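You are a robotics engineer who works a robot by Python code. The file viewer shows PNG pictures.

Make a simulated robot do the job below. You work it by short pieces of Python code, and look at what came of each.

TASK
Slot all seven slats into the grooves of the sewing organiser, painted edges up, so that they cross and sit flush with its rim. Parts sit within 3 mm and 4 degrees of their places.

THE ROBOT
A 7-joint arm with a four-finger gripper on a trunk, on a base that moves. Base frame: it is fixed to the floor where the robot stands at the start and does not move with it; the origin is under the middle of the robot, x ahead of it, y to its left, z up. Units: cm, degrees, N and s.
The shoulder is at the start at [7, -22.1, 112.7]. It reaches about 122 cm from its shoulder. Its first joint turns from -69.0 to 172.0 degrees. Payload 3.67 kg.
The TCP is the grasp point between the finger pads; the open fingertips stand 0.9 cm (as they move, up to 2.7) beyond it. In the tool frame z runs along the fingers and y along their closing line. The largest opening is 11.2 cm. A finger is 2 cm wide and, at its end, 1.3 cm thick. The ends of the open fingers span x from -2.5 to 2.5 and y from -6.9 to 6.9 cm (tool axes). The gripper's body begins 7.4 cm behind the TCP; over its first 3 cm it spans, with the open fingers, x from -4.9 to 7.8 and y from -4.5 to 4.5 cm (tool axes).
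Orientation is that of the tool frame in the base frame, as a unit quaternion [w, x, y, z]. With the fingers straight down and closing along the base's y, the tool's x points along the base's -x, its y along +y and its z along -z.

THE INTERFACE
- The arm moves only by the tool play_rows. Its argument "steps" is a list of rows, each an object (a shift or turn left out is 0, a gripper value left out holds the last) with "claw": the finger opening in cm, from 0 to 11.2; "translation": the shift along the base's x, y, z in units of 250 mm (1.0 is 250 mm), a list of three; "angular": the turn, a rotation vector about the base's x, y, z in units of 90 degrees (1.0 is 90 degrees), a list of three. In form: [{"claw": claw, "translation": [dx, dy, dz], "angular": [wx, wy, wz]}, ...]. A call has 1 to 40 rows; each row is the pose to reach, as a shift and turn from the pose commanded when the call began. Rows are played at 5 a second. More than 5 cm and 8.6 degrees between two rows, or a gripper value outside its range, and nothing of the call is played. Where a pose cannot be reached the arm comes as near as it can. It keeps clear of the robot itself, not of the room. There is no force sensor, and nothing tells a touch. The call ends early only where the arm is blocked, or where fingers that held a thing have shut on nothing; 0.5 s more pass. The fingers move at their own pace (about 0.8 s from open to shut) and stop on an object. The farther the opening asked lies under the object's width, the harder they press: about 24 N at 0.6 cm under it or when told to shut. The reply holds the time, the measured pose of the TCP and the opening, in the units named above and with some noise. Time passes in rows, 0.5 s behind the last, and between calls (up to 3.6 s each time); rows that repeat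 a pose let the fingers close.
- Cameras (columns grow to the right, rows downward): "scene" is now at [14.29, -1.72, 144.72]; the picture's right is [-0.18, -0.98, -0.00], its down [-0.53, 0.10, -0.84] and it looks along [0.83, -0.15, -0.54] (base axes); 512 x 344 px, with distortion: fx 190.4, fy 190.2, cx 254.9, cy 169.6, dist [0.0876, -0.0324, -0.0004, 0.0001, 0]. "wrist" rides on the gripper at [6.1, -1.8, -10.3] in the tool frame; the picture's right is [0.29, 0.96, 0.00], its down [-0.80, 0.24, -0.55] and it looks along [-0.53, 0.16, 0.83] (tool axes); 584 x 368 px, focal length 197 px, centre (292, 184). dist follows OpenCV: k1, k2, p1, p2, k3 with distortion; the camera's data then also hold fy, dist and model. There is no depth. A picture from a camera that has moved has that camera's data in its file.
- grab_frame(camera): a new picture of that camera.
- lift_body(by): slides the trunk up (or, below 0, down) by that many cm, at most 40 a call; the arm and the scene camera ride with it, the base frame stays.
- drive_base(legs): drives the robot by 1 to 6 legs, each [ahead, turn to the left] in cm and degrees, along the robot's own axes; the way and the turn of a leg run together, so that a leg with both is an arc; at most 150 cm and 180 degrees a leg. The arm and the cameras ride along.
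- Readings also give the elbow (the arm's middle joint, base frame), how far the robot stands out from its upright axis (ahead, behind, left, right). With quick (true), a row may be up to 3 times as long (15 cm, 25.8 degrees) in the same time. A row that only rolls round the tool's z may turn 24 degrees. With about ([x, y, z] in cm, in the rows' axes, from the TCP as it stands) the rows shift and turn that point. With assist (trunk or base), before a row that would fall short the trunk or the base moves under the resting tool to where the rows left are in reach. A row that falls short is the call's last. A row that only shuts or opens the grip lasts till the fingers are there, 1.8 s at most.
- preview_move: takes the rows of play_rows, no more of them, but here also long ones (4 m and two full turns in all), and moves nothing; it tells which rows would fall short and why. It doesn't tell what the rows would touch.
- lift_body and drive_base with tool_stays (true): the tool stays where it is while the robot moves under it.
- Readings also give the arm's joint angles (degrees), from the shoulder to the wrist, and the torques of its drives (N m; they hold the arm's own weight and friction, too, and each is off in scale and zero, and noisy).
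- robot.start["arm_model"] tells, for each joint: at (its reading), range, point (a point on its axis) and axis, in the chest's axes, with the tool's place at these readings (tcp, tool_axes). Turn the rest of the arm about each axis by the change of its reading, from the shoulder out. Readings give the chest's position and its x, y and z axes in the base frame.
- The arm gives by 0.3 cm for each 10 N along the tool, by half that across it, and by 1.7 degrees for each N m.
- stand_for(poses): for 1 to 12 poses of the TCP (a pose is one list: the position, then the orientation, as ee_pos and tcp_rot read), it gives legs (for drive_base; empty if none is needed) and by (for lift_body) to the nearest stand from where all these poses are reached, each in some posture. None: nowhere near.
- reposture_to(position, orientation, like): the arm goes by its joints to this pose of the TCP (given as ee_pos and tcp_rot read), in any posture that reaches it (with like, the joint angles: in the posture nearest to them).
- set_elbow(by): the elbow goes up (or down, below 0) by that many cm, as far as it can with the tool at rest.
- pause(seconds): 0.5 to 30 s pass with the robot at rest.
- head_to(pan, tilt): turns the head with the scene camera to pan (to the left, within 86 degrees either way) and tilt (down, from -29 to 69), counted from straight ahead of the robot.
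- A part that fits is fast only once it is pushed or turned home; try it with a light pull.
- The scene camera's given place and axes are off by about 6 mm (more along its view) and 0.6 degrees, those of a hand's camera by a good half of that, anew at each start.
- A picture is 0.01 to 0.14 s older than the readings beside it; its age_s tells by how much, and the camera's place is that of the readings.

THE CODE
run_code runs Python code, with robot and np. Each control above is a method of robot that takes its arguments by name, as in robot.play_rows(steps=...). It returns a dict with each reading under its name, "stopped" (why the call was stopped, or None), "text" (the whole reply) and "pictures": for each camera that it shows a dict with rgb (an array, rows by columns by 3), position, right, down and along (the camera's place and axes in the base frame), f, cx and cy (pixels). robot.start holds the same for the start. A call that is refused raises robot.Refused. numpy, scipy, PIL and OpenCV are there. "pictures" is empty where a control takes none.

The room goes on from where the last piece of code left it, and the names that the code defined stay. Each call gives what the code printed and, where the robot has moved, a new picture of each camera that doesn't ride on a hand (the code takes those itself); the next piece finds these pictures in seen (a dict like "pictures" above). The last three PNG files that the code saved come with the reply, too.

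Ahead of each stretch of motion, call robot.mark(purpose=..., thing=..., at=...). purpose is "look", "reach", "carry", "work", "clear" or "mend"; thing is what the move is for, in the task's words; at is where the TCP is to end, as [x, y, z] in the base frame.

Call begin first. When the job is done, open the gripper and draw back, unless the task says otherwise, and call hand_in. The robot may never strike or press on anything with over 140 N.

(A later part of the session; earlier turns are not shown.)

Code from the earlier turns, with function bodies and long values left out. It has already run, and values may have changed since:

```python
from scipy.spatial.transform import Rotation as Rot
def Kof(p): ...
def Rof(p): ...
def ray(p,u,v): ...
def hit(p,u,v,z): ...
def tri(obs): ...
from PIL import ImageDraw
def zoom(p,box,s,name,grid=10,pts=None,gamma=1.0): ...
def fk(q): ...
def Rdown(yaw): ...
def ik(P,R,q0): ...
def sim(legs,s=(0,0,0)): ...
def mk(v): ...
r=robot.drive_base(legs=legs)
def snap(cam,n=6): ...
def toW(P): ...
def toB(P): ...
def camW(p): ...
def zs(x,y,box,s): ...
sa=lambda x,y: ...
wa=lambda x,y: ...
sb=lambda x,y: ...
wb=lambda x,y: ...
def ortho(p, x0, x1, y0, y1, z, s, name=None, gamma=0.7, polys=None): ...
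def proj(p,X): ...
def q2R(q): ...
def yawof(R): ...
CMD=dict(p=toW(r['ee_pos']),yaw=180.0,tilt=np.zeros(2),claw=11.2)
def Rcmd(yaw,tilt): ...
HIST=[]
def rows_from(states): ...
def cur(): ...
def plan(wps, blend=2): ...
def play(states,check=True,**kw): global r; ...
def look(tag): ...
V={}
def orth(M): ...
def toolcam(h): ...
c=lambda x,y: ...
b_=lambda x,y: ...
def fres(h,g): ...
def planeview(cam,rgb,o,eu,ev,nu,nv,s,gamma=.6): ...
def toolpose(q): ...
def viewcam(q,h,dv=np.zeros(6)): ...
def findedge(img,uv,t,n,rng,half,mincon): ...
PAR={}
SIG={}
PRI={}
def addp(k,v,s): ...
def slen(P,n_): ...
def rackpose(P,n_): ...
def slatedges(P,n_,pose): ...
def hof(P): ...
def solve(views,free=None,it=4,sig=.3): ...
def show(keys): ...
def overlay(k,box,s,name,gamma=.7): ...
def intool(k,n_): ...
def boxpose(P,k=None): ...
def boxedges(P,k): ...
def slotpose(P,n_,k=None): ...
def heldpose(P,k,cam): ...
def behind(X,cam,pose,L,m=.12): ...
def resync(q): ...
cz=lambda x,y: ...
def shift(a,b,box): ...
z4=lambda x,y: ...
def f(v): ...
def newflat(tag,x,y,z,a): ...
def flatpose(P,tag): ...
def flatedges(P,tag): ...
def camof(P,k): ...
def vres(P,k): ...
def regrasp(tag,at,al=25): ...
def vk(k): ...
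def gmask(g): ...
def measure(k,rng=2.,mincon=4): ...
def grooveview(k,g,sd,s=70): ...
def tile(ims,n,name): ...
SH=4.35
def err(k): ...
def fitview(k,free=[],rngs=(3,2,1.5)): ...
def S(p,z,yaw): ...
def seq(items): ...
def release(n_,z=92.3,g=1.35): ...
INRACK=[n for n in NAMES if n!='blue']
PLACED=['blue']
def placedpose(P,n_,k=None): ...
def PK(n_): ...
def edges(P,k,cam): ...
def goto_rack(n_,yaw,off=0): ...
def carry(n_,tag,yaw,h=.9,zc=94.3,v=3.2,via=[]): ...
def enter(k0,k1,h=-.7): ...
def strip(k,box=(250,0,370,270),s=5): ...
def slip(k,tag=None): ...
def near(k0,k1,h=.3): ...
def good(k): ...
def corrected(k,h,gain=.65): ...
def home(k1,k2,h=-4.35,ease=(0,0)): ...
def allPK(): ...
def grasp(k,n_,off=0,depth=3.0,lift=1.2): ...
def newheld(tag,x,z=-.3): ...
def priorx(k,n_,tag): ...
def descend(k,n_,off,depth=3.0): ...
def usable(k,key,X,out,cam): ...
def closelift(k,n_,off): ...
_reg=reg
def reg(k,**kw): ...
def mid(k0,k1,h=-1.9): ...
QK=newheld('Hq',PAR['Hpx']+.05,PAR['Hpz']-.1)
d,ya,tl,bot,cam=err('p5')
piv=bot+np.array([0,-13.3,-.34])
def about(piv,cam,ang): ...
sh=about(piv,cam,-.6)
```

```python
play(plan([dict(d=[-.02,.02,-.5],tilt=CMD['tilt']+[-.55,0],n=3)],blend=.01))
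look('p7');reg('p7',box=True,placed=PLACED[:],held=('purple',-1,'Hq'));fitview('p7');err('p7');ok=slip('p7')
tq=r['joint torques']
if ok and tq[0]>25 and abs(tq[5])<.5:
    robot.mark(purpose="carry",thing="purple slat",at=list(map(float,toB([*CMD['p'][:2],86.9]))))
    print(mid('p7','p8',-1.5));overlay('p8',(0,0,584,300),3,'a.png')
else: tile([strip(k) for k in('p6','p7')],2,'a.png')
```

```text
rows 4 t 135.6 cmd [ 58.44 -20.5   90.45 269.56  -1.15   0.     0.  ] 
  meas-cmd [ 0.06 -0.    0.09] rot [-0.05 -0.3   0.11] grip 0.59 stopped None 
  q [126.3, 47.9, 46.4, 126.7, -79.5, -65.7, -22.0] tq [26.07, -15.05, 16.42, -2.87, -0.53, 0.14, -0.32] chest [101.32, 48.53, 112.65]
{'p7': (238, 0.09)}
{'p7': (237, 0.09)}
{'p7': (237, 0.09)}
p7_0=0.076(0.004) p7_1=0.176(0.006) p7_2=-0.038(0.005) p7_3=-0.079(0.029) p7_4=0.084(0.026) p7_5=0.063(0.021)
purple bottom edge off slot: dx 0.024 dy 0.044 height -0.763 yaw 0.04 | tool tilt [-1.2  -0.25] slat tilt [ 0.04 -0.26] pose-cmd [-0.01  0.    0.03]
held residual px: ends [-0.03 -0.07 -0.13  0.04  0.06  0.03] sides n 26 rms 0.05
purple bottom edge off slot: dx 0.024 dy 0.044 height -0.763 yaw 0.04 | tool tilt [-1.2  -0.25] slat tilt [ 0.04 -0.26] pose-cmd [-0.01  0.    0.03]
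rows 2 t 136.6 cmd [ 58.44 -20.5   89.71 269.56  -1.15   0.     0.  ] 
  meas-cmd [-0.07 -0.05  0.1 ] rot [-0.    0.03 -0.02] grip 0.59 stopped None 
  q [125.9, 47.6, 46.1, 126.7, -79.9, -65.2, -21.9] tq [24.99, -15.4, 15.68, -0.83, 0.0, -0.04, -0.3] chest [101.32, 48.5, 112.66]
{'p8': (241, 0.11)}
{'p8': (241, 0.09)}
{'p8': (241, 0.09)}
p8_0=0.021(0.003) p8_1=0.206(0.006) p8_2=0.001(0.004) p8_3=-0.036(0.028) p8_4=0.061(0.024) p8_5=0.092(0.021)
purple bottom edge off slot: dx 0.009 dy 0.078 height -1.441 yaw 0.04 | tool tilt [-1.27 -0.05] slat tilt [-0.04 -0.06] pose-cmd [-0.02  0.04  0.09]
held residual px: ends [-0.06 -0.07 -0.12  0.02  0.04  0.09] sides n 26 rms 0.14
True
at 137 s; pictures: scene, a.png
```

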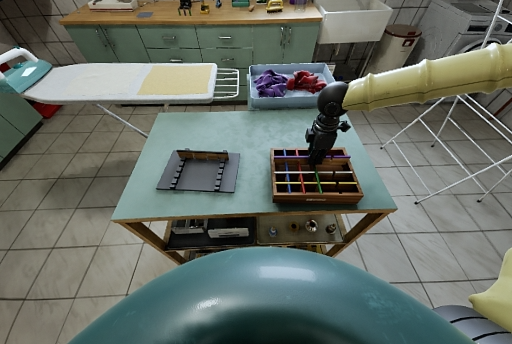

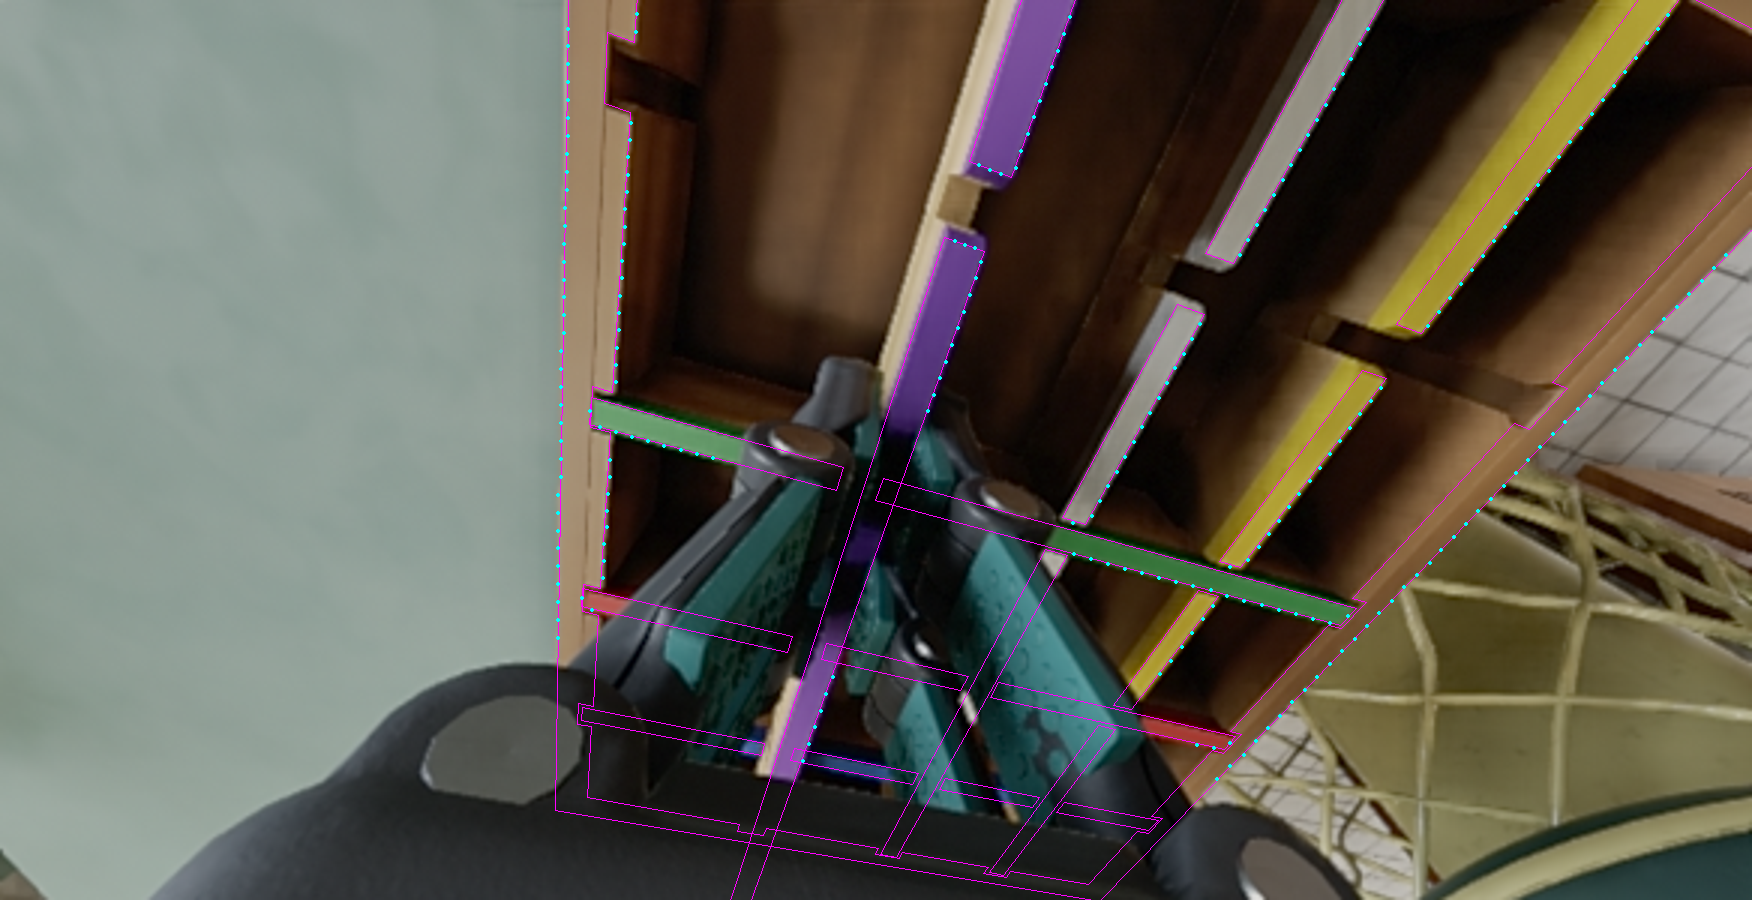

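```python
play(plan([dict(d=[-.03,-.05,-.5],v=.5),dict(d=[0,0,-.9],v=.45)],blend=.01))
look('p9');reg('p9',box=True,placed=PLACED[:],held=('purple',-1,'Hq'));fitview('p9');d=err('p9')[0];ok=slip('p9')
if ok and d[2]<-2.65: print(home('p9','p10'));overlay('p10',(0,0,584,300),3,'a.png')
else: overlay('p9',(0,0,584,300),3,'a.png')
```

```text
rows 4 t 137.6 cmd [ 58.41 -20.55  88.31 269.56  -1.15   0.     0.  ] 
  meas-cmd [ 0.06 -0.    0.15] rot [-0.03 -0.19  0.  ] grip 0.59 stopped None 
  q [124.5, 47.7, 45.9, 126.7, -81.5, -64.5, -21.2] tq [25.01, -14.56, 13.46, 0.34, 0.22, -0.69, -0.3] chest [101.34, 48.5, 112.66]
{'p9': (235, 0.14)}
{'p9': (237, 0.15)}
{'p9': (237, 0.15)}
p9_0=0.054(0.003) p9_1=0.158(0.005) p9_2=0.092(0.004) p9_3=-0.037(0.028) p9_4=0.061(0.022) p9_5=0.108(0.020)
purple bottom edge off slot: dx 0.008 dy 0.020 height -2.772 yaw 0.12 | tool tilt [-1.27 -0.13] slat tilt [-0.03 -0.13] pose-cmd [0.01 0.03 0.16]
held residual px: ends [-0.11 -0.03  0.08  0.06  0.07  0.17] sides n 26 rms 0.94
at 138 s; pictures: scene, a.png
```

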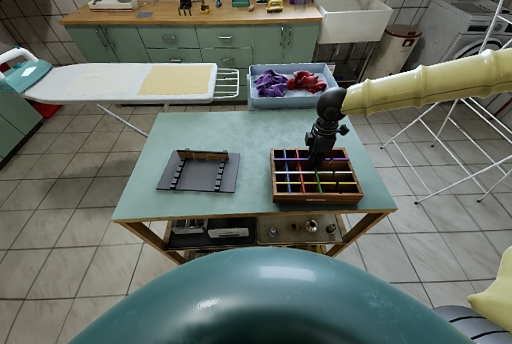

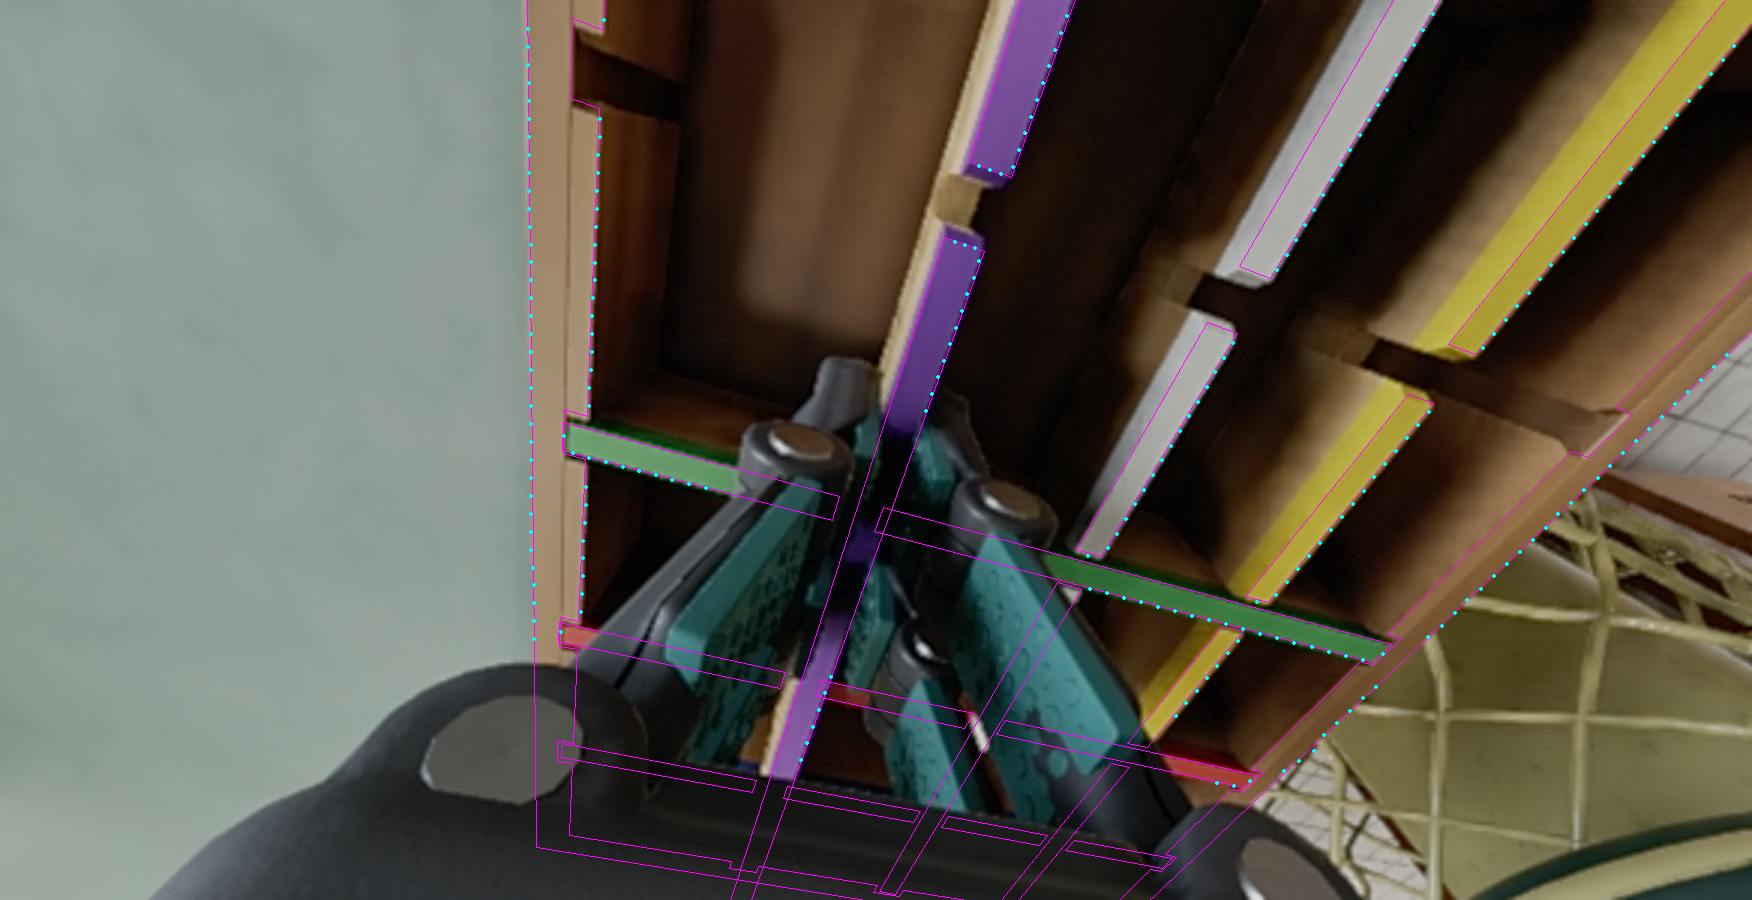

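```python
def wrench(r1,tq0):
    q=np.array(r1['joint angles']);p0_,R0_,_=fk(q);J=np.zeros((6,7))
    for i in range(7):
        dq=q.copy();dq[i]+=.01;p_,R_,_=fk(dq);J[:3,i]=(p_+R_[:,2]*2.5-p0_-R0_[:,2]*2.5)/100/np.radians(.01);J[3:,i]=Rot.from_matrix(R_@R0_.T).as_rotvec()/np.radians(.01)
    dt=np.array(r1['joint torques'])-tq0;sg=np.array([.6,.7,.6,.35,.06,.12,.05]);pr=np.array([10,10,10,.4,.4,.4])
    A=np.vstack([-J.T/sg[:,None],np.diag(1/pr)]);return np.linalg.lstsq(A,np.r_[dt/sg,np.zeros(6)],rcond=None)[0]
tq0=np.array([26.1,-15.2,16.2,-2.8,-.43,.1,-.33])
for h_ in HIST[-5:]: print(wrench(h_[3],tq0))
tile([strip(k) for k in('p7','p9')],2,'a.png')
```

```text
[ 0.77 -4.31  4.12  0.45  0.06  0.07]
[-0.57 -0.07 -0.22 -0.04 -0.27 -0.04]
[-0.14 -0.02  0.08  0.01  0.09  0.01]
[ 3.21 -0.67  1.12  0.12  0.3   0.02]
[ 6.26  2.25  1.25 -0.05  0.56  0.01]
at 138 s; pictures: a.png
```

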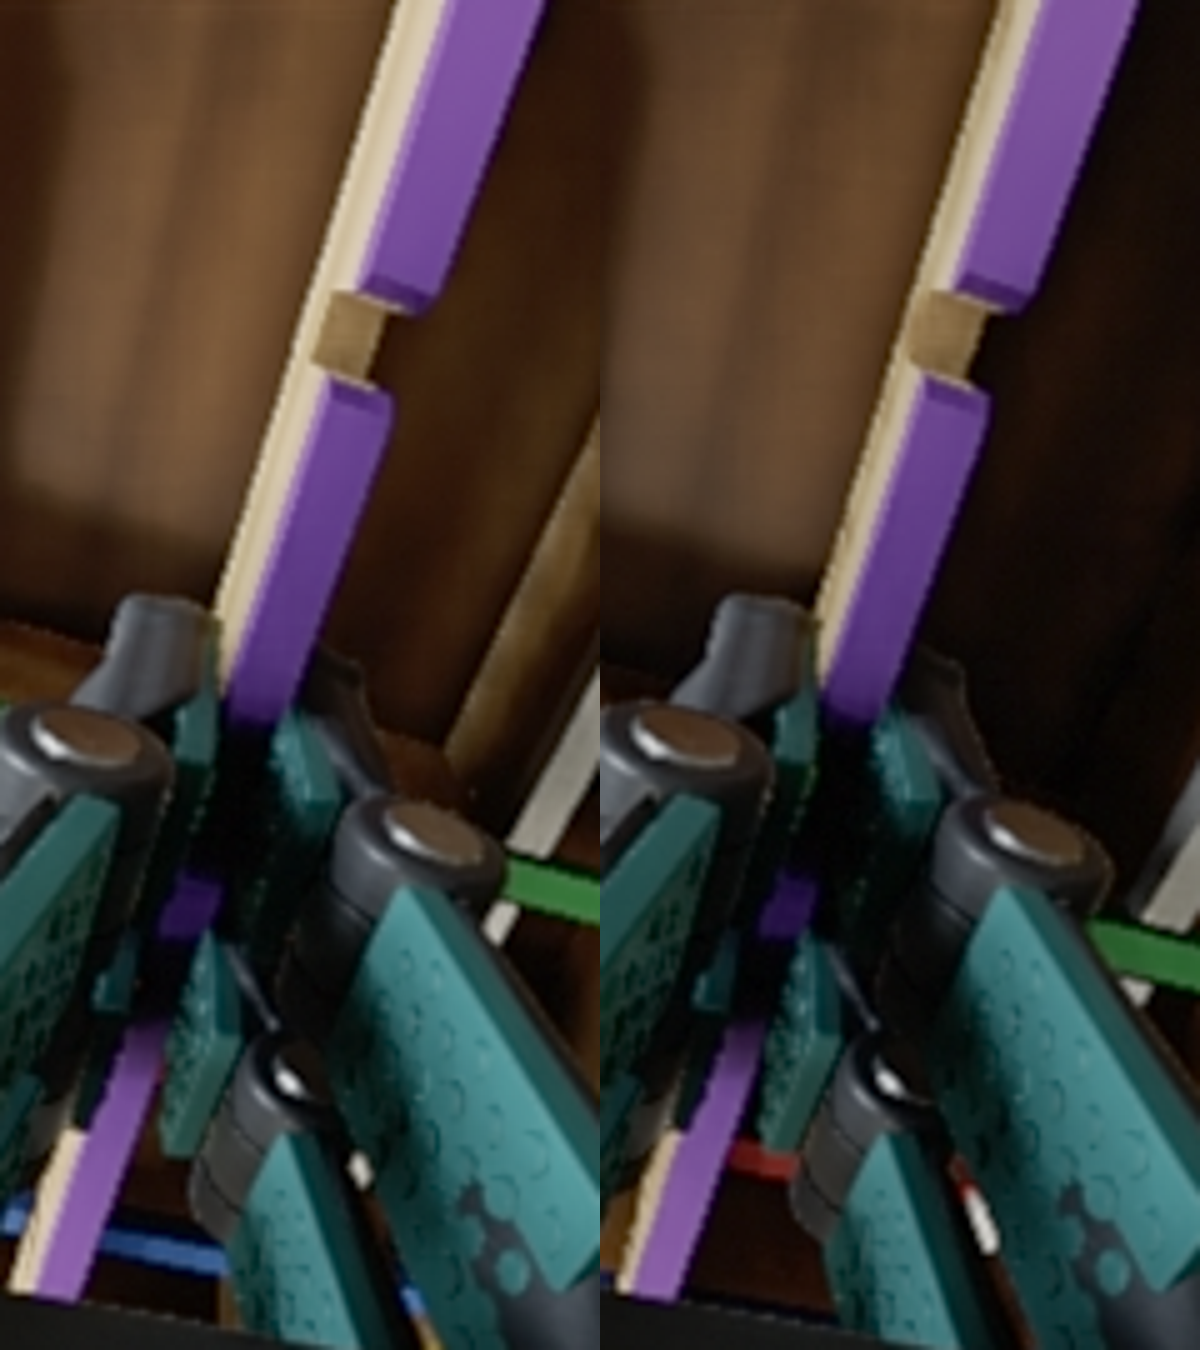

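```python
print(home('p9','p10',h=-4.3,ease=(.11,.03)));print(wrench(r,tq0));overlay('p10',(0,0,584,300),3,'a.png')
```

```text
purple bottom edge off slot: dx 0.008 dy 0.020 height -2.772 yaw 0.12 | tool tilt [-1.27 -0.13] slat tilt [-0.03 -0.13] pose-cmd [0.01 0.03 0.16]
rows 4 t 138.7 cmd [ 58.52 -20.52  86.78 269.56  -1.15   0.     0.  ] 
  meas-cmd [-0.03 -0.19  0.42] rot [-0.    0.03 -0.02] grip 0.59 stopped None 
  q [123.6, 47.2, 45.2, 126.4, -82.3, -63.5, -21.0] tq [21.09, -15.25, 9.31, -1.45, -0.54, 0.06, -0.21] chest [101.29, 48.55, 112.72]
{'p10': (231, 0.12)}
{'p10': (228, 0.15)}
{'p10': (229, 0.17)}
p10_0=0.071(0.003) p10_1=0.178(0.005) p10_2=-0.111(0.003) p10_3=-0.048(0.027) p10_4=-0.044(0.020) p10_5=0.110(0.020)
purple bottom edge off slot: dx 0.017 dy 0.026 height -3.983 yaw 0.10 | tool tilt [-1.24  0.02] slat tilt [-0.01  0.02] pose-cmd [-0.08  0.01  0.47]
held residual px: ends [-0.15 -0.08 -0.12 -0.01  0.04  0.13] sides n 26 rms 0.97
False
[ 1.42  1.55 12.34 -0.15  0.47  0.1 ]
at 139 s; pictures: scene, a.png
```

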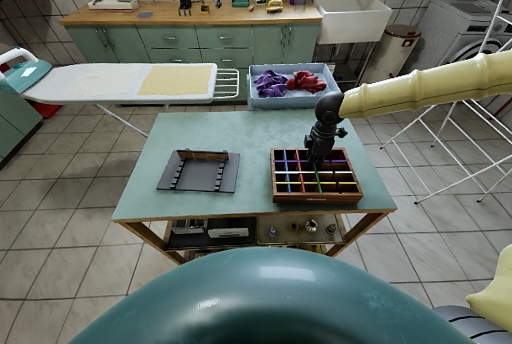

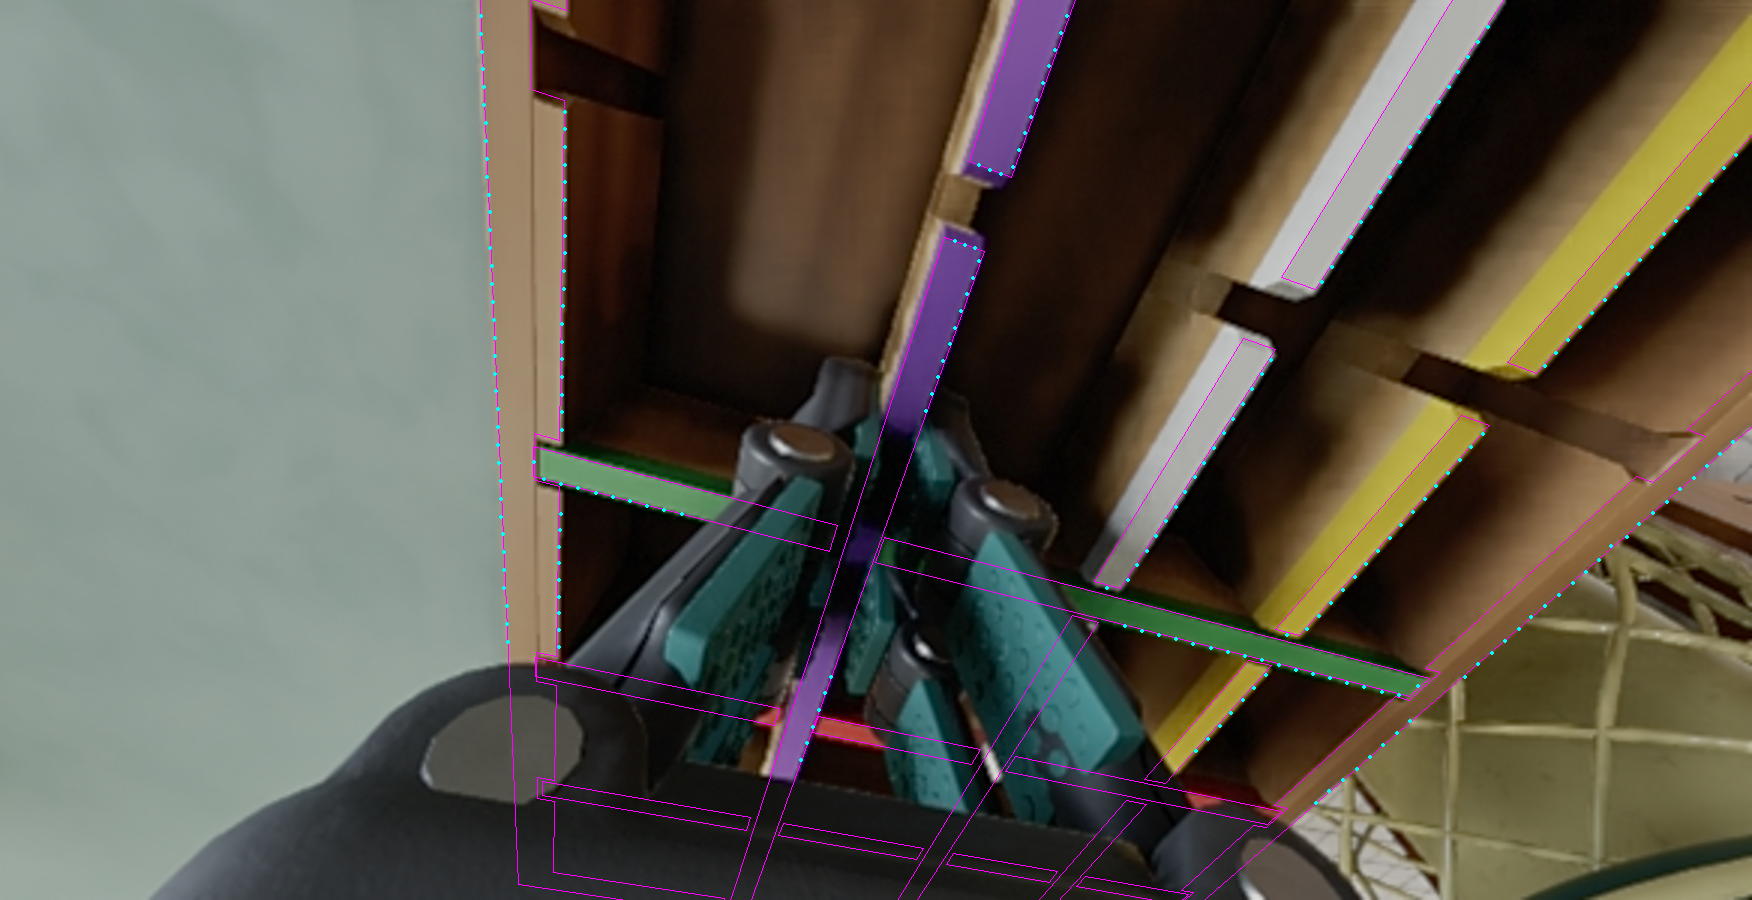

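```python
robot.mark(purpose="clear",thing="purple slat",at=list(map(float,toB([*CMD['p'][:2],92.3]))))
a=cur();a[2]+=.3;b=a.copy();b[6]=1.35;sv=dict(CMD);CMD.update(p=b[:3].copy(),claw=1.35);st=plan([dict(z=92.3,v=1.6)],blend=1);CMD.update(sv);play(np.vstack([a,b,st]))
PLACED.append('purple')
look('p11');reg('p11',box=True,placed=PLACED[:]);fitview('p11',allPK());overlay('p11',(100,0,584,280),3,'a.png');zoom(V['p11'],(230,190,320,270),12,'b.png',gamma=.7);zoom(snap('scene'),(260,125,380,210),11,'c.png',gamma=.7)
```

```text
rows 7 t 140.6 cmd [ 58.52 -20.52  92.3  269.56  -1.15   0.     1.35] 
  meas-cmd [-0.02 -0.11  0.16] rot [ 0.11  0.02 -0.13] grip 1.39 stopped None 
  q [127.6, 48.5, 47.5, 126.5, -77.4, -67.5, -23.1] tq [25.13, -16.69, 15.84, -3.47, -0.43, -0.02, -0.36] chest [101.26, 48.6, 112.71]
{'p11': (199, 0.09)}
{'p11': (197, 0.07)}
{'p11': (196, 0.07)}
bluePx=-0.000(0.040) bluePy=0.000(0.060) bluePz=0.013(0.047) bluePp=-0.004(0.297) bluePw=0.001(0.150) yellowPx=-0.000(0.038) yellowPy=0.001(0.030) yellowPz=0.058(0.053) yellowPp=-0.067(0.180) yellowPw=0.022(0.127) redPx=-0.000(0.040) redPy=-0.000(0.060) redPz=-0.015(0.073) redPp=0.000(0.300) redPw=0.000(0.150) whitePx=0.000(0.039) whitePy=-0.000(0.060) whitePz=0.033(0.090) whitePp=-0.036(0.236) whitePw=-0.019(0.112) greenPx=-0.020(0.018) greenPy=0.093(0.025) greenPz=0.091(0.037) greenPp=0.158(0.226) greenPw=0.041(0.102) purplePx=0.021(0.029) purplePy=-0.003(0.017) purplePz=0.180(0.234) purplePp=-0.041(0.292) purplePw=0.032(0.065) p11_0=0.109(0.009) p11_1=0.137(0.012) p11_2=-0.181(0.010) p11_3=0.043(0.040) p11_4=-0.011(0.048) p11_5=0.107(0.034)
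at 141 s; pictures: scene, a.png, b.png, c.png
```

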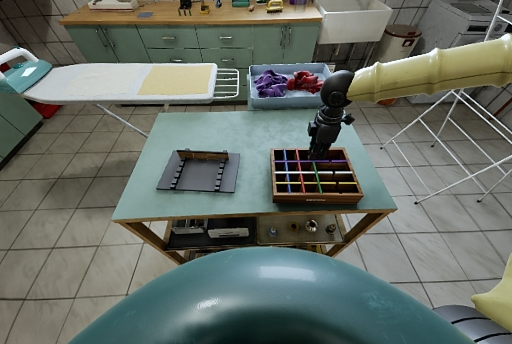

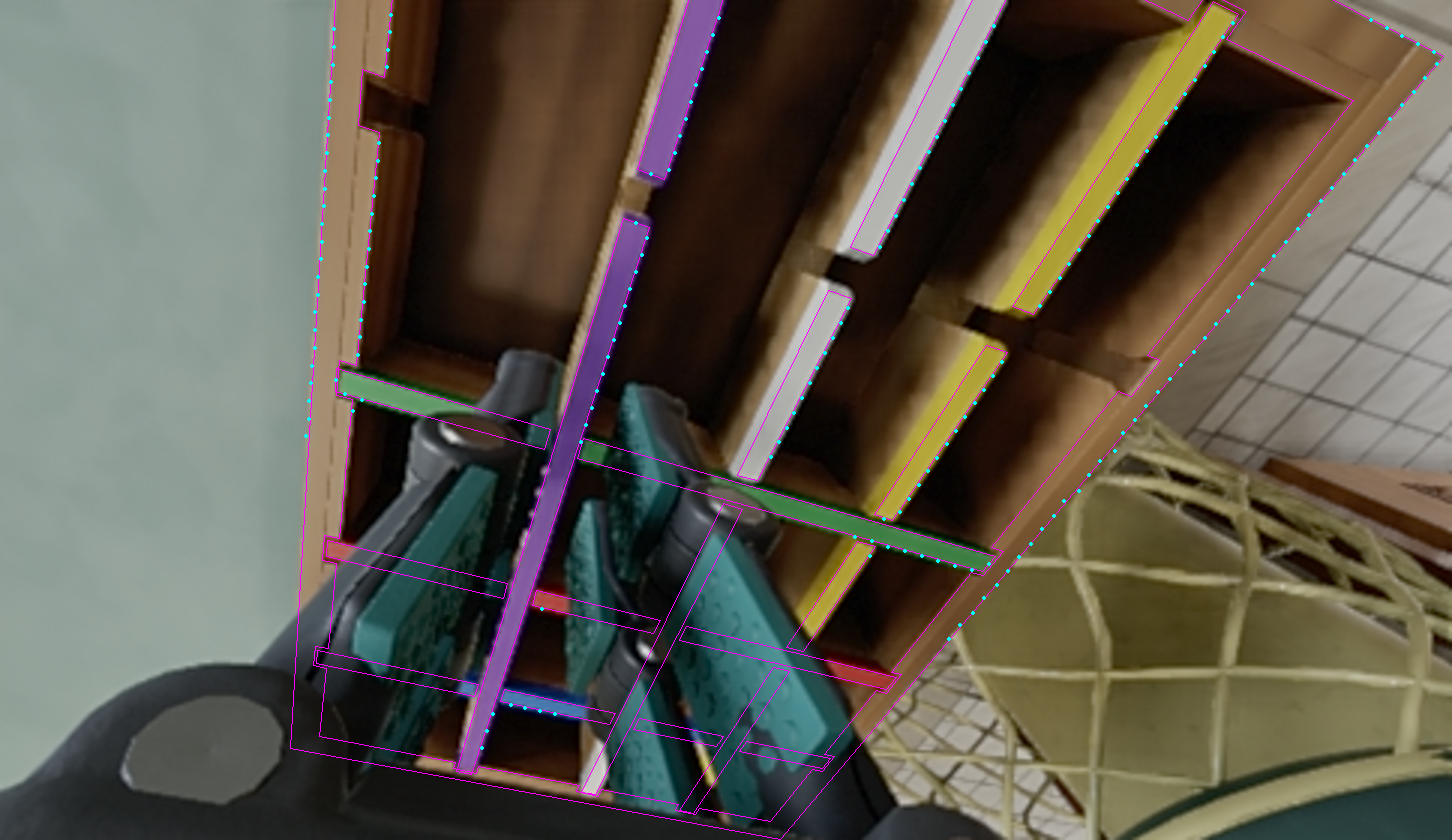

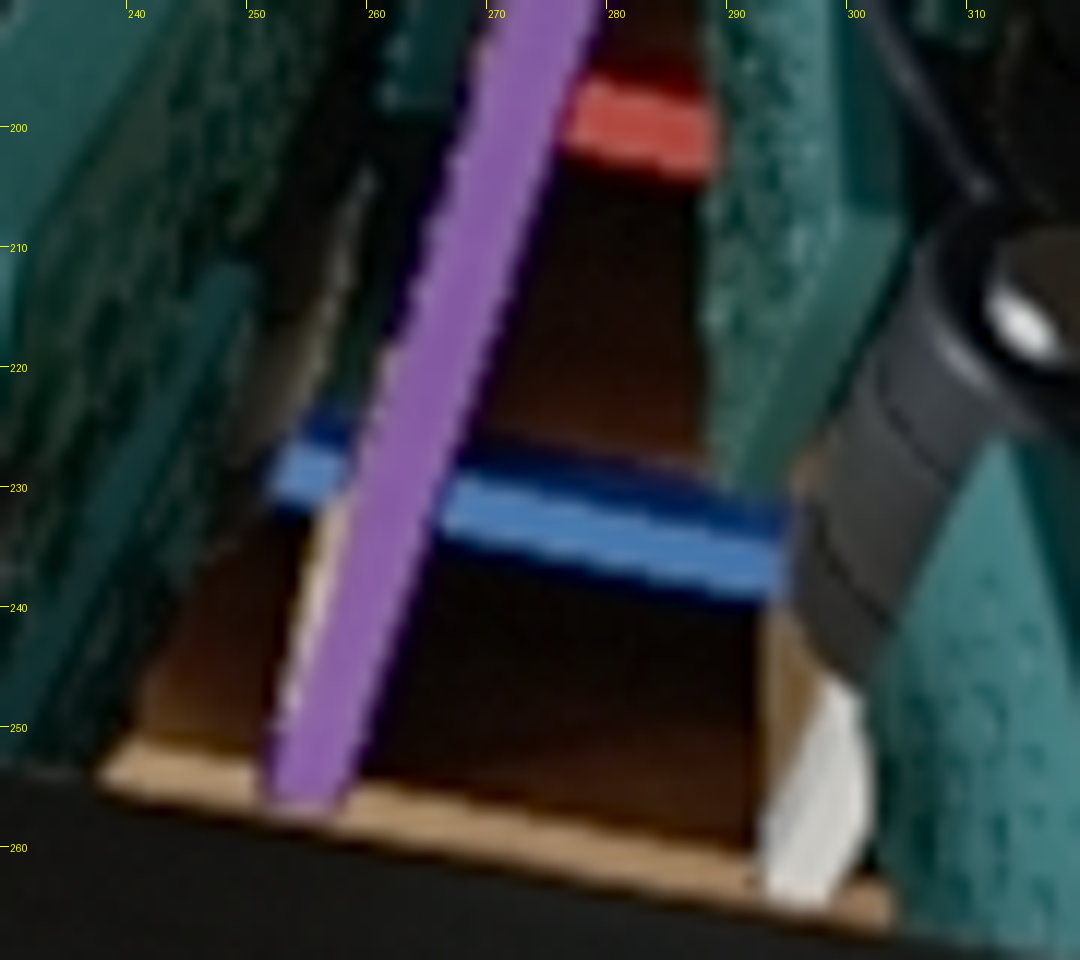

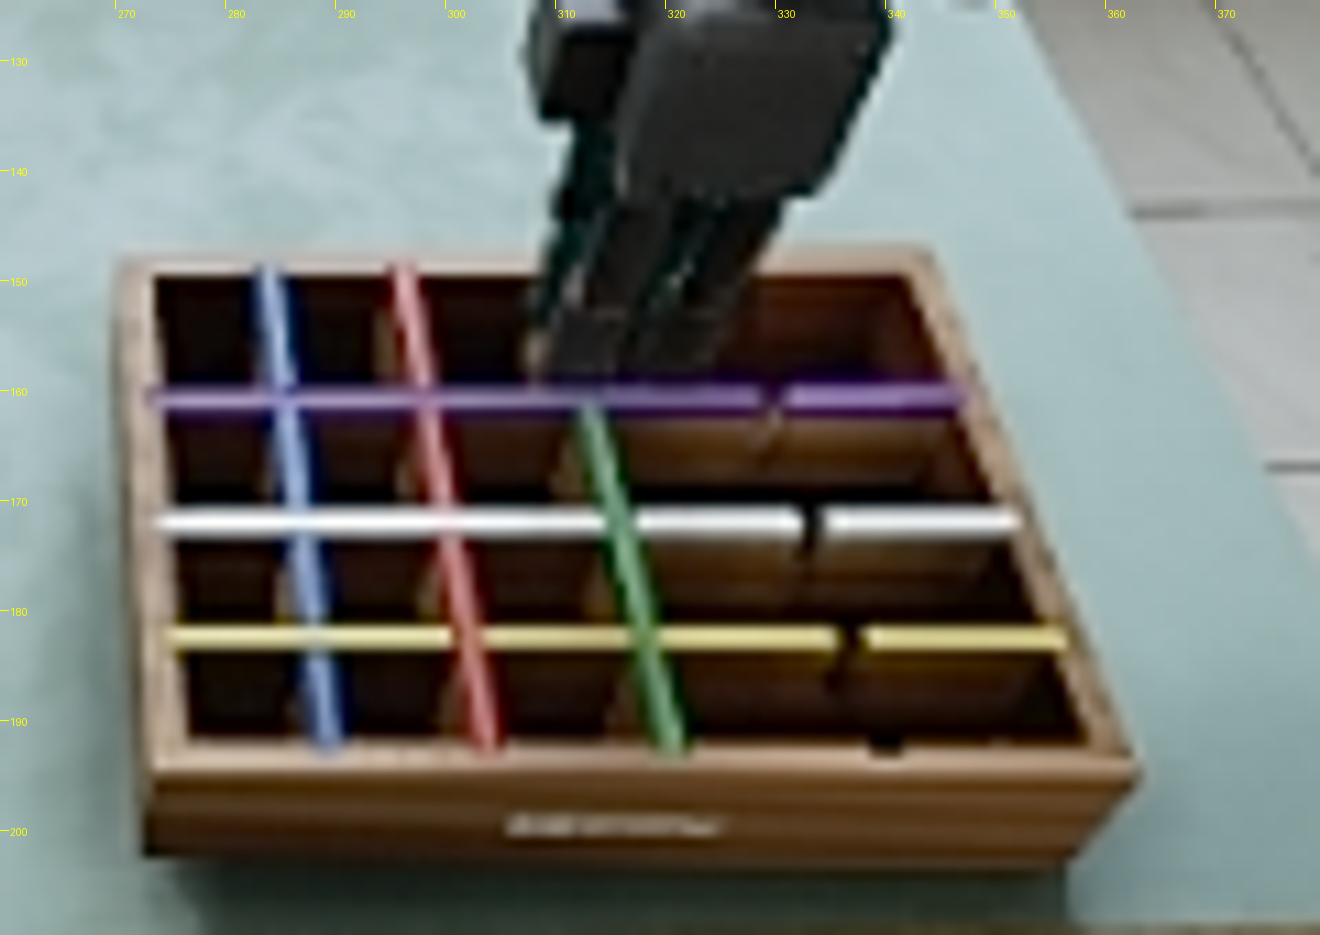

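```python
zp=lambda x,y:zs(x,y,(200,0),5)
c1,c2=camof(PAR,'p1'),camof(PAR,'p1b');Rc=rackpose(PAR,'green')
for a,b in(((228,50),(185,10)),((369,101),(374,74)),((347,239),(347,260)),((206,199),(160,197))):
    X,e=tri([(c1,*zp(*a)),(c2,*zp(*b))]);print((X-Rc[0])@Rc[1],(X-Rc[0])@Rc[2],X[2],e)
off=PAR['Lb']-.03
goto_rack('black',270,off)
look('k1');reg('k1',rack=INRACK[:]);fitview('k1',rngs=(6,4,2,1.2));intool('k1','black');overlay('k1',(150,0,520,280),4,'a.png')
```

```text
2.3449681639845865 -8.59557122756326 83.89684994025669 [array([-0.07,  0.14]), array([ 0.09, -0.2 ])]
0.29657520897860085 -8.548759499256514 84.9621439403615 [array([-0.24, -0.09]), array([0.33, 0.12])]
0.39144657722099685 -7.000167061637897 83.30714991648934 [array([-0.02, -0.  ]), array([0.02, 0.  ])]
2.4375449577577526 -6.940917507028688 83.72480132467665 [array([-0.07, -0.89]), array([0.12, 1.17])]
rows 13 t 143.7 cmd [ 64.14  19.82  91.2  265.9    0.     0.     1.35] 
  meas-cmd [ 0.1  -0.16  0.16] rot [-0.21  0.15 -0.15] grip 1.39 stopped None 
  q [115.2, 4.7, 62.8, 98.5, -66.1, -64.0, -3.7] tq [33.53, 8.58, 16.66, -5.35, -0.5, 0.2, -0.28] chest [101.29, 48.6, 112.73]
{'k1': (25, 0.16)}
{'k1': (25, 0.16)}
{'k1': (25, 0.16)}
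{'k1': (25, 0.16)}
k1_0=0.081(0.009) k1_1=0.016(0.011) k1_2=0.010(0.036) k1_3=-0.007(0.050) k1_4=0.001(0.050) k1_5=-0.050(0.045)
tips: across -0.075 along -1.567 above 1.360 yaw err -0.09 tool z [-0.01 -0.15] pose-cmd [-0.05 -0.18  0.1 ]
at 144 s; pictures: scene, a.png
```

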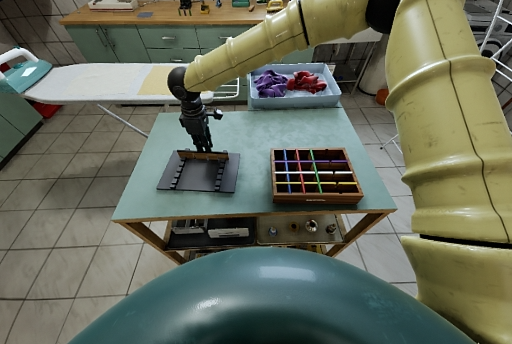

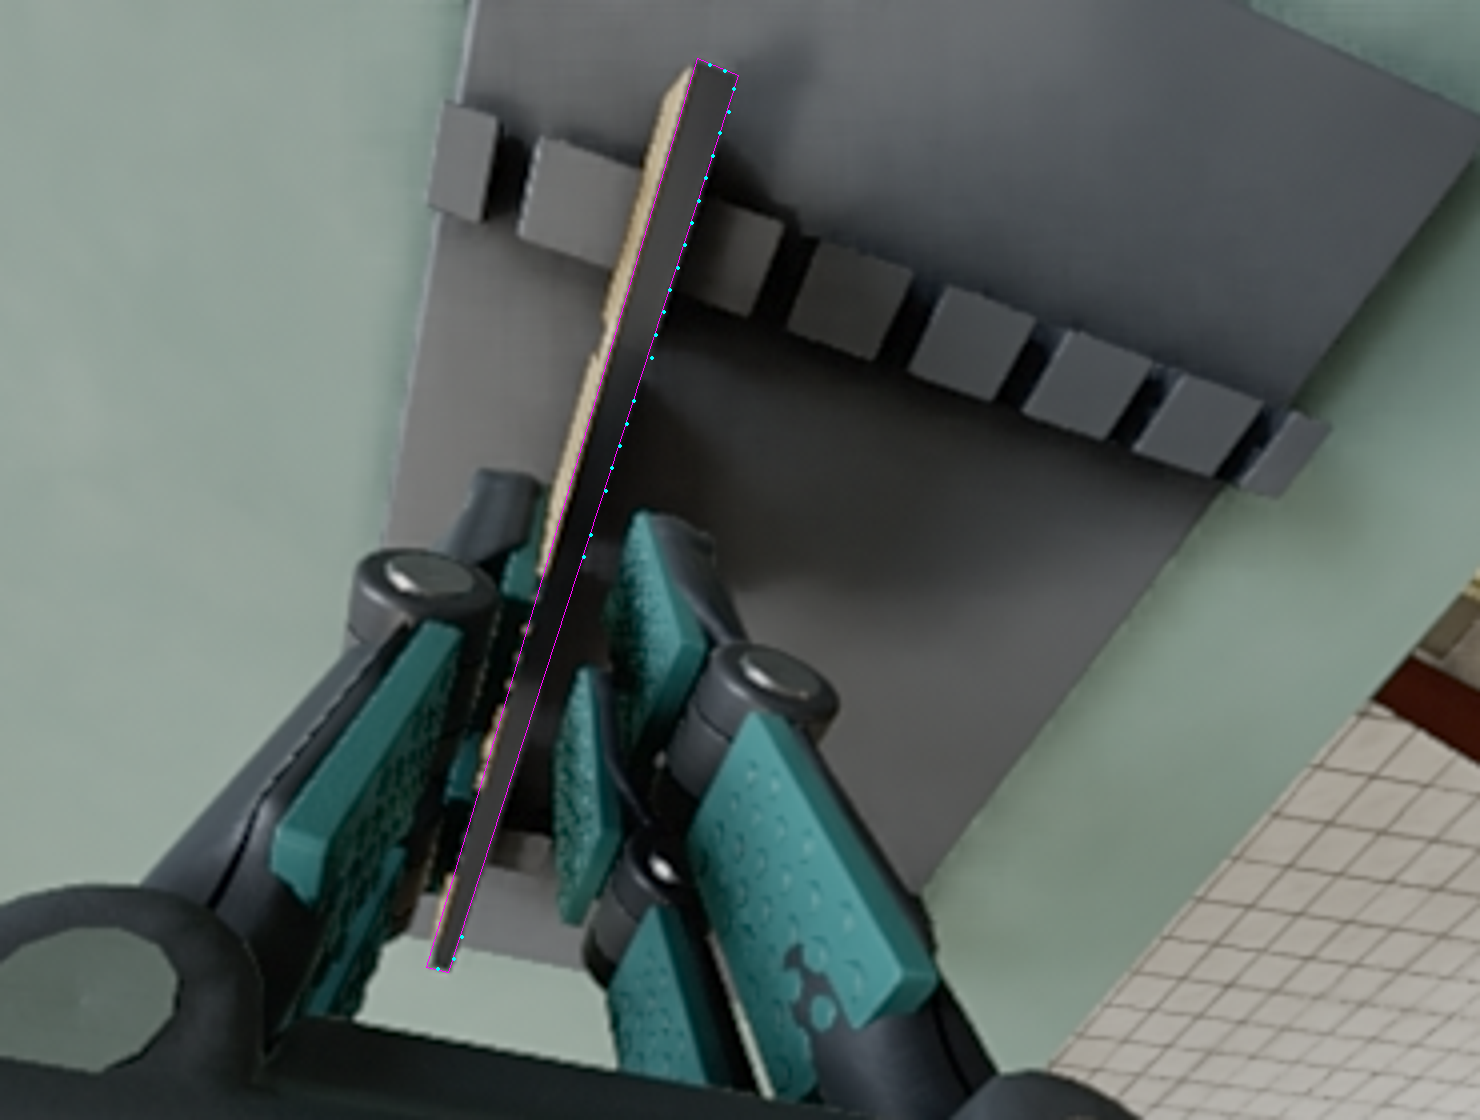

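```python
addp('ka',-7.75,.5);addp('kl',.8,.3);addp('kw',1.0,.3);addp('kz',84.1,1)
_edges3=edges
def edges(P,k,cam):
    E=_edges3(P,k,cam)
    if V[k].get('blocks'):
        a=np.radians(P['ryaw']);ex=np.array([np.cos(a),np.sin(a),0]);ey=np.array([-np.sin(a),np.cos(a),0])
        for j in range(6):
            c_=np.array([P['rx'],P['ry'],P['kz']])+ex*(j-2.5)*P['pitch']+ey*P['ka']
            for sd in(-1,1):
                E[('blk',j,'a',sd)]=(c_+ey*sd*P['kl']-ex*P['kw'],c_+ey*sd*P['kl']+ex*P['kw'],ey*sd);E[('blk',j,'b',sd)]=(c_+ex*sd*P['kw']-ey*P['kl'],c_+ex*sd*P['kw']+ey*P['kl'],ex*sd)
    return E
_usable2=usable
def usable(k,key,X,out,cam):
    if key[0]=='blk' and any(behind(X,cam,rackpose(PAR,n_),slen(PAR,n_),.2) for n_ in V[k].get('rack',[])): return False
    return _usable2(k,key,X,out,cam)
KB=['ka','kl','kw','kz'];vs=['p1','p1b','k1']
for k in vs: V[k]['blocks']=True
for rng in(3,2,1.2):
    for k in vs: measure(k,rng)
    solve(vs,free=KB+sum([vk(k) for k in vs],[]))
show(KB);intool('k1','black')
descend('k1','black',off)
look('k1b');reg('k1b',rack=INRACK[:],blocks=True);fitview('k1b',rngs=(6,4,2,1.2));intool('k1b','black');print(off);overlay('k1b',(150,0,520,280),4,'a.png')
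```

```text
{'p1': (119, 0.13), 'p1b': (134, 0.13), 'k1': (99, 0.12)}
{'p1': (116, 0.12), 'p1b': (133, 0.13), 'k1': (98, 0.12)}
{'p1': (116, 0.12), 'p1b': (133, 0.13), 'k1': (98, 0.12)}
ka=-7.783(0.005) kl=0.778(0.002) kw=0.961(0.005) kz=84.205(0.019)
tips: across -0.067 along -1.565 above 1.372 yaw err -0.18 tool z [-0.03 -0.16] pose-cmd [-0.04 -0.18  0.12]
rows 5 t 144.9 cmd [ 64.17  19.96  86.84 265.99   0.     0.     1.35] 
  meas-cmd [-0.04  0.05 -0.05] rot [-0.21  0.15 -0.24] grip 1.39 stopped None 
  q [112.6, 3.2, 60.5, 98.0, -68.5, -61.1, -2.5] tq [34.51, 8.07, 16.52, -5.12, -0.47, 0.16, -0.3] chest [101.3, 48.6, 112.72]
{'k1b': (123, 0.15)}
{'k1b': (125, 0.13)}
{'k1b': (125, 0.13)}
{'k1b': (124, 0.12)}
k1b_0=0.082(0.004) k1b_1=0.008(0.003) k1b_2=-0.061(0.013) k1b_3=-0.001(0.049) k1b_4=-0.070(0.037) k1b_5=-0.090(0.020)
tips: across -0.114 along -1.224 above -3.246 yaw err -0.19 tool z [-0.11 -0.23] pose-cmd [-0.09  0.03 -0.14]
-1.4038754386100163
at 145 s; pictures: scene, a.png
```

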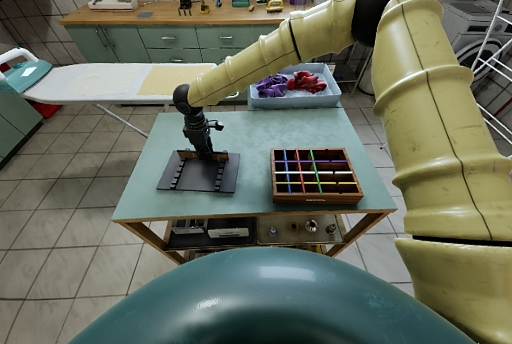

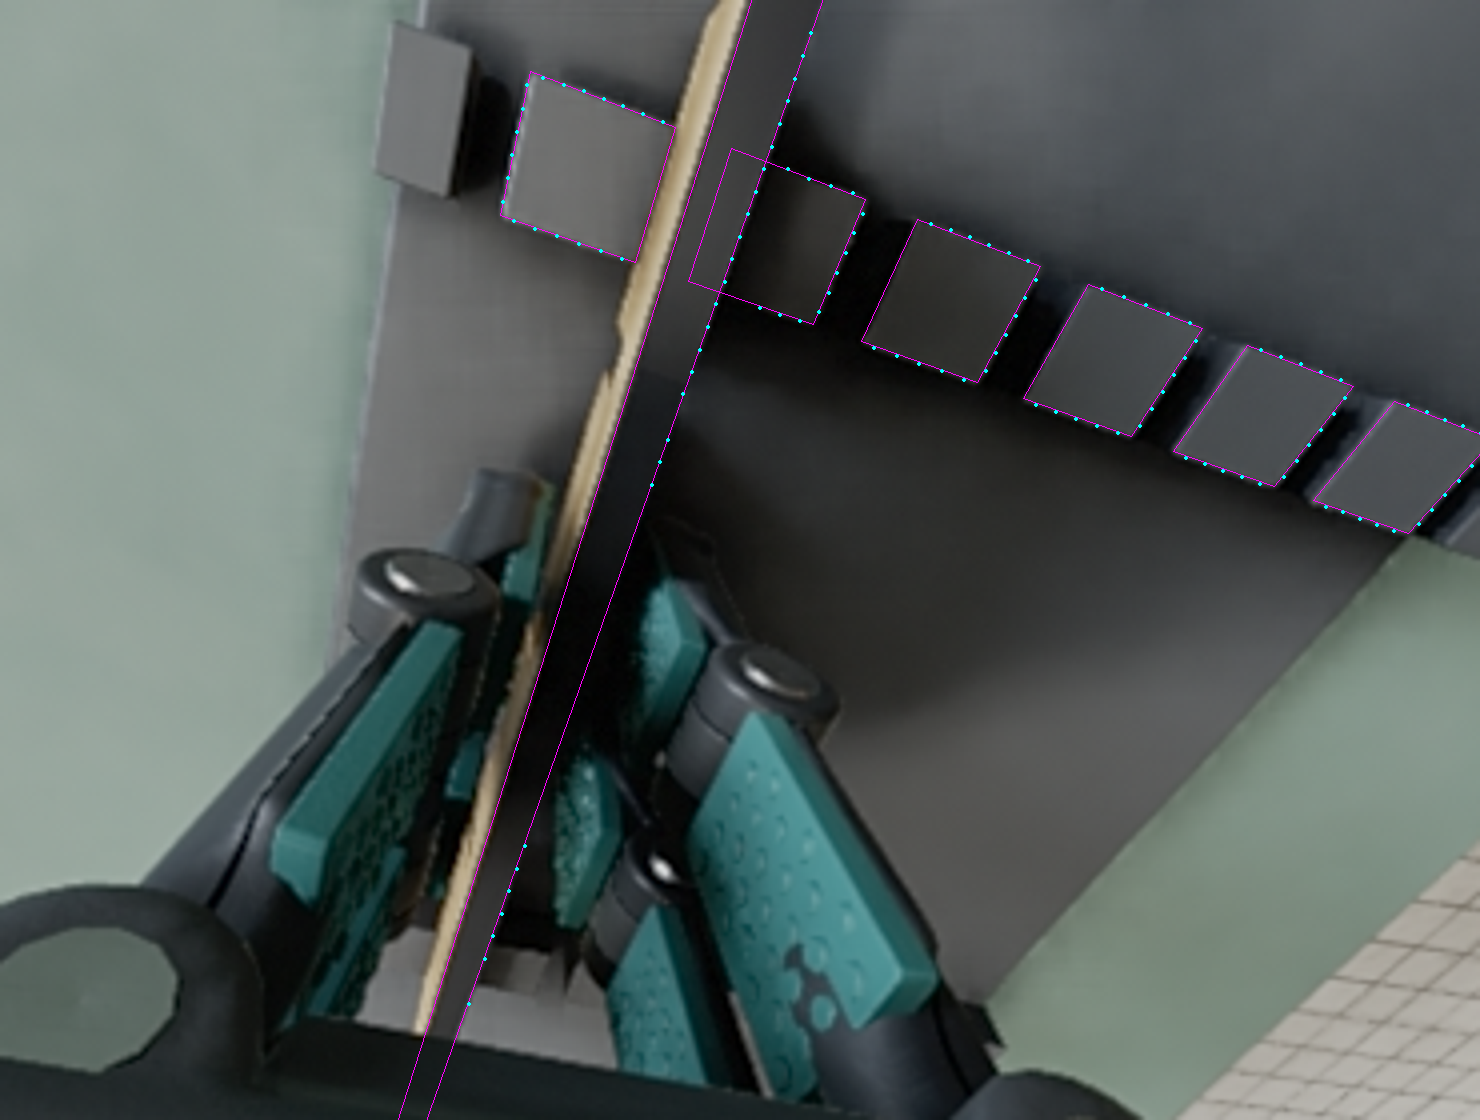

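```python
a=cur();a[:3]+=[.04,-.09,.1];b=a.copy();b[6]=0;c1=b.copy();c1[2]+=.42;c2=b.copy();c2[2]+=1.2
play(np.vstack([a,b,c1,c2]));INRACK.remove('black')
look('k2');HK=newheld('Hk',-1.35,-.4);PRI['Hky']=-.02;reg('k2',rack=[],blocks=True,held=('black',-1,'Hk'));fitview('k2',HK,rngs=(6,4,2,1.2));slip('k2');priorx('k2','black','Hk');overlay('k2',(150,0,520,280),4,'a.png')
def bottomview(k,pose,s=120):
    cam=camof(PAR,k);c_,ex,ey=pose;o=c_-np.cross(ex,ey)*SH
    im=planeview(cam,V[k]['rgb'],o-ey*11+ex*1,ey,-ex,8,2,s);d=ImageDraw.Draw(im)
    for v in(-PAR['LS']/2,PAR['Lc']-PAR['nw']/2,PAR['Lc']+PAR['nw']/2): d.line([((v+11)*s,0),((v+11)*s,.6*s)],fill=(255,0,255))
    return im
tile([bottomview('k1',rackpose(PAR,'black')),bottomview('k1b',rackpose(PAR,'black')),bottomview('k2',heldpose(PAR,'k2',camof(PAR,'k2')))],1,'b.png')
```

```text
rows 4 t 146.2 cmd [ 64.21  19.87  88.14 265.99   0.     0.     0.  ] 
  meas-cmd [-0.15 -0.06  0.23] rot [-0.09  0.13 -0.24] grip 0.63 stopped None 
  q [113.6, 3.6, 60.9, 98.2, -67.5, -61.7, -3.0] tq [33.82, 8.25, 16.77, -5.23, -0.4, 0.03, -0.37] chest [101.29, 48.61, 112.72]
{'k2': (116, 0.21)}
{'k2': (107, 0.2)}
{'k2': (107, 0.2)}
{'k2': (107, 0.2)}
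Hkx=-1.350(0.150) Hky=-0.012(0.015) Hkz=-0.453(0.082) Hkp=-0.066(0.243) Hkw=0.066(0.046) k2_0=0.131(0.007) k2_1=-0.061(0.005) k2_2=0.065(0.014) k2_3=0.003(0.050) k2_4=-0.004(0.046) k2_5=-0.126(0.025)
held residual px: ends [] sides n 26 rms 0.24
from rack [-1.4  -0.02 -0.27] seen -1.35 -0.453
{'k2': (107, 0.21)}
Hkx=-1.400(0.050) Hky=0.015(0.008) Hkz=-0.291(0.038) Hkp=-0.018(0.180) Hkw=0.071(0.043)
at 146 s; pictures: scene, a.png, b.png
```

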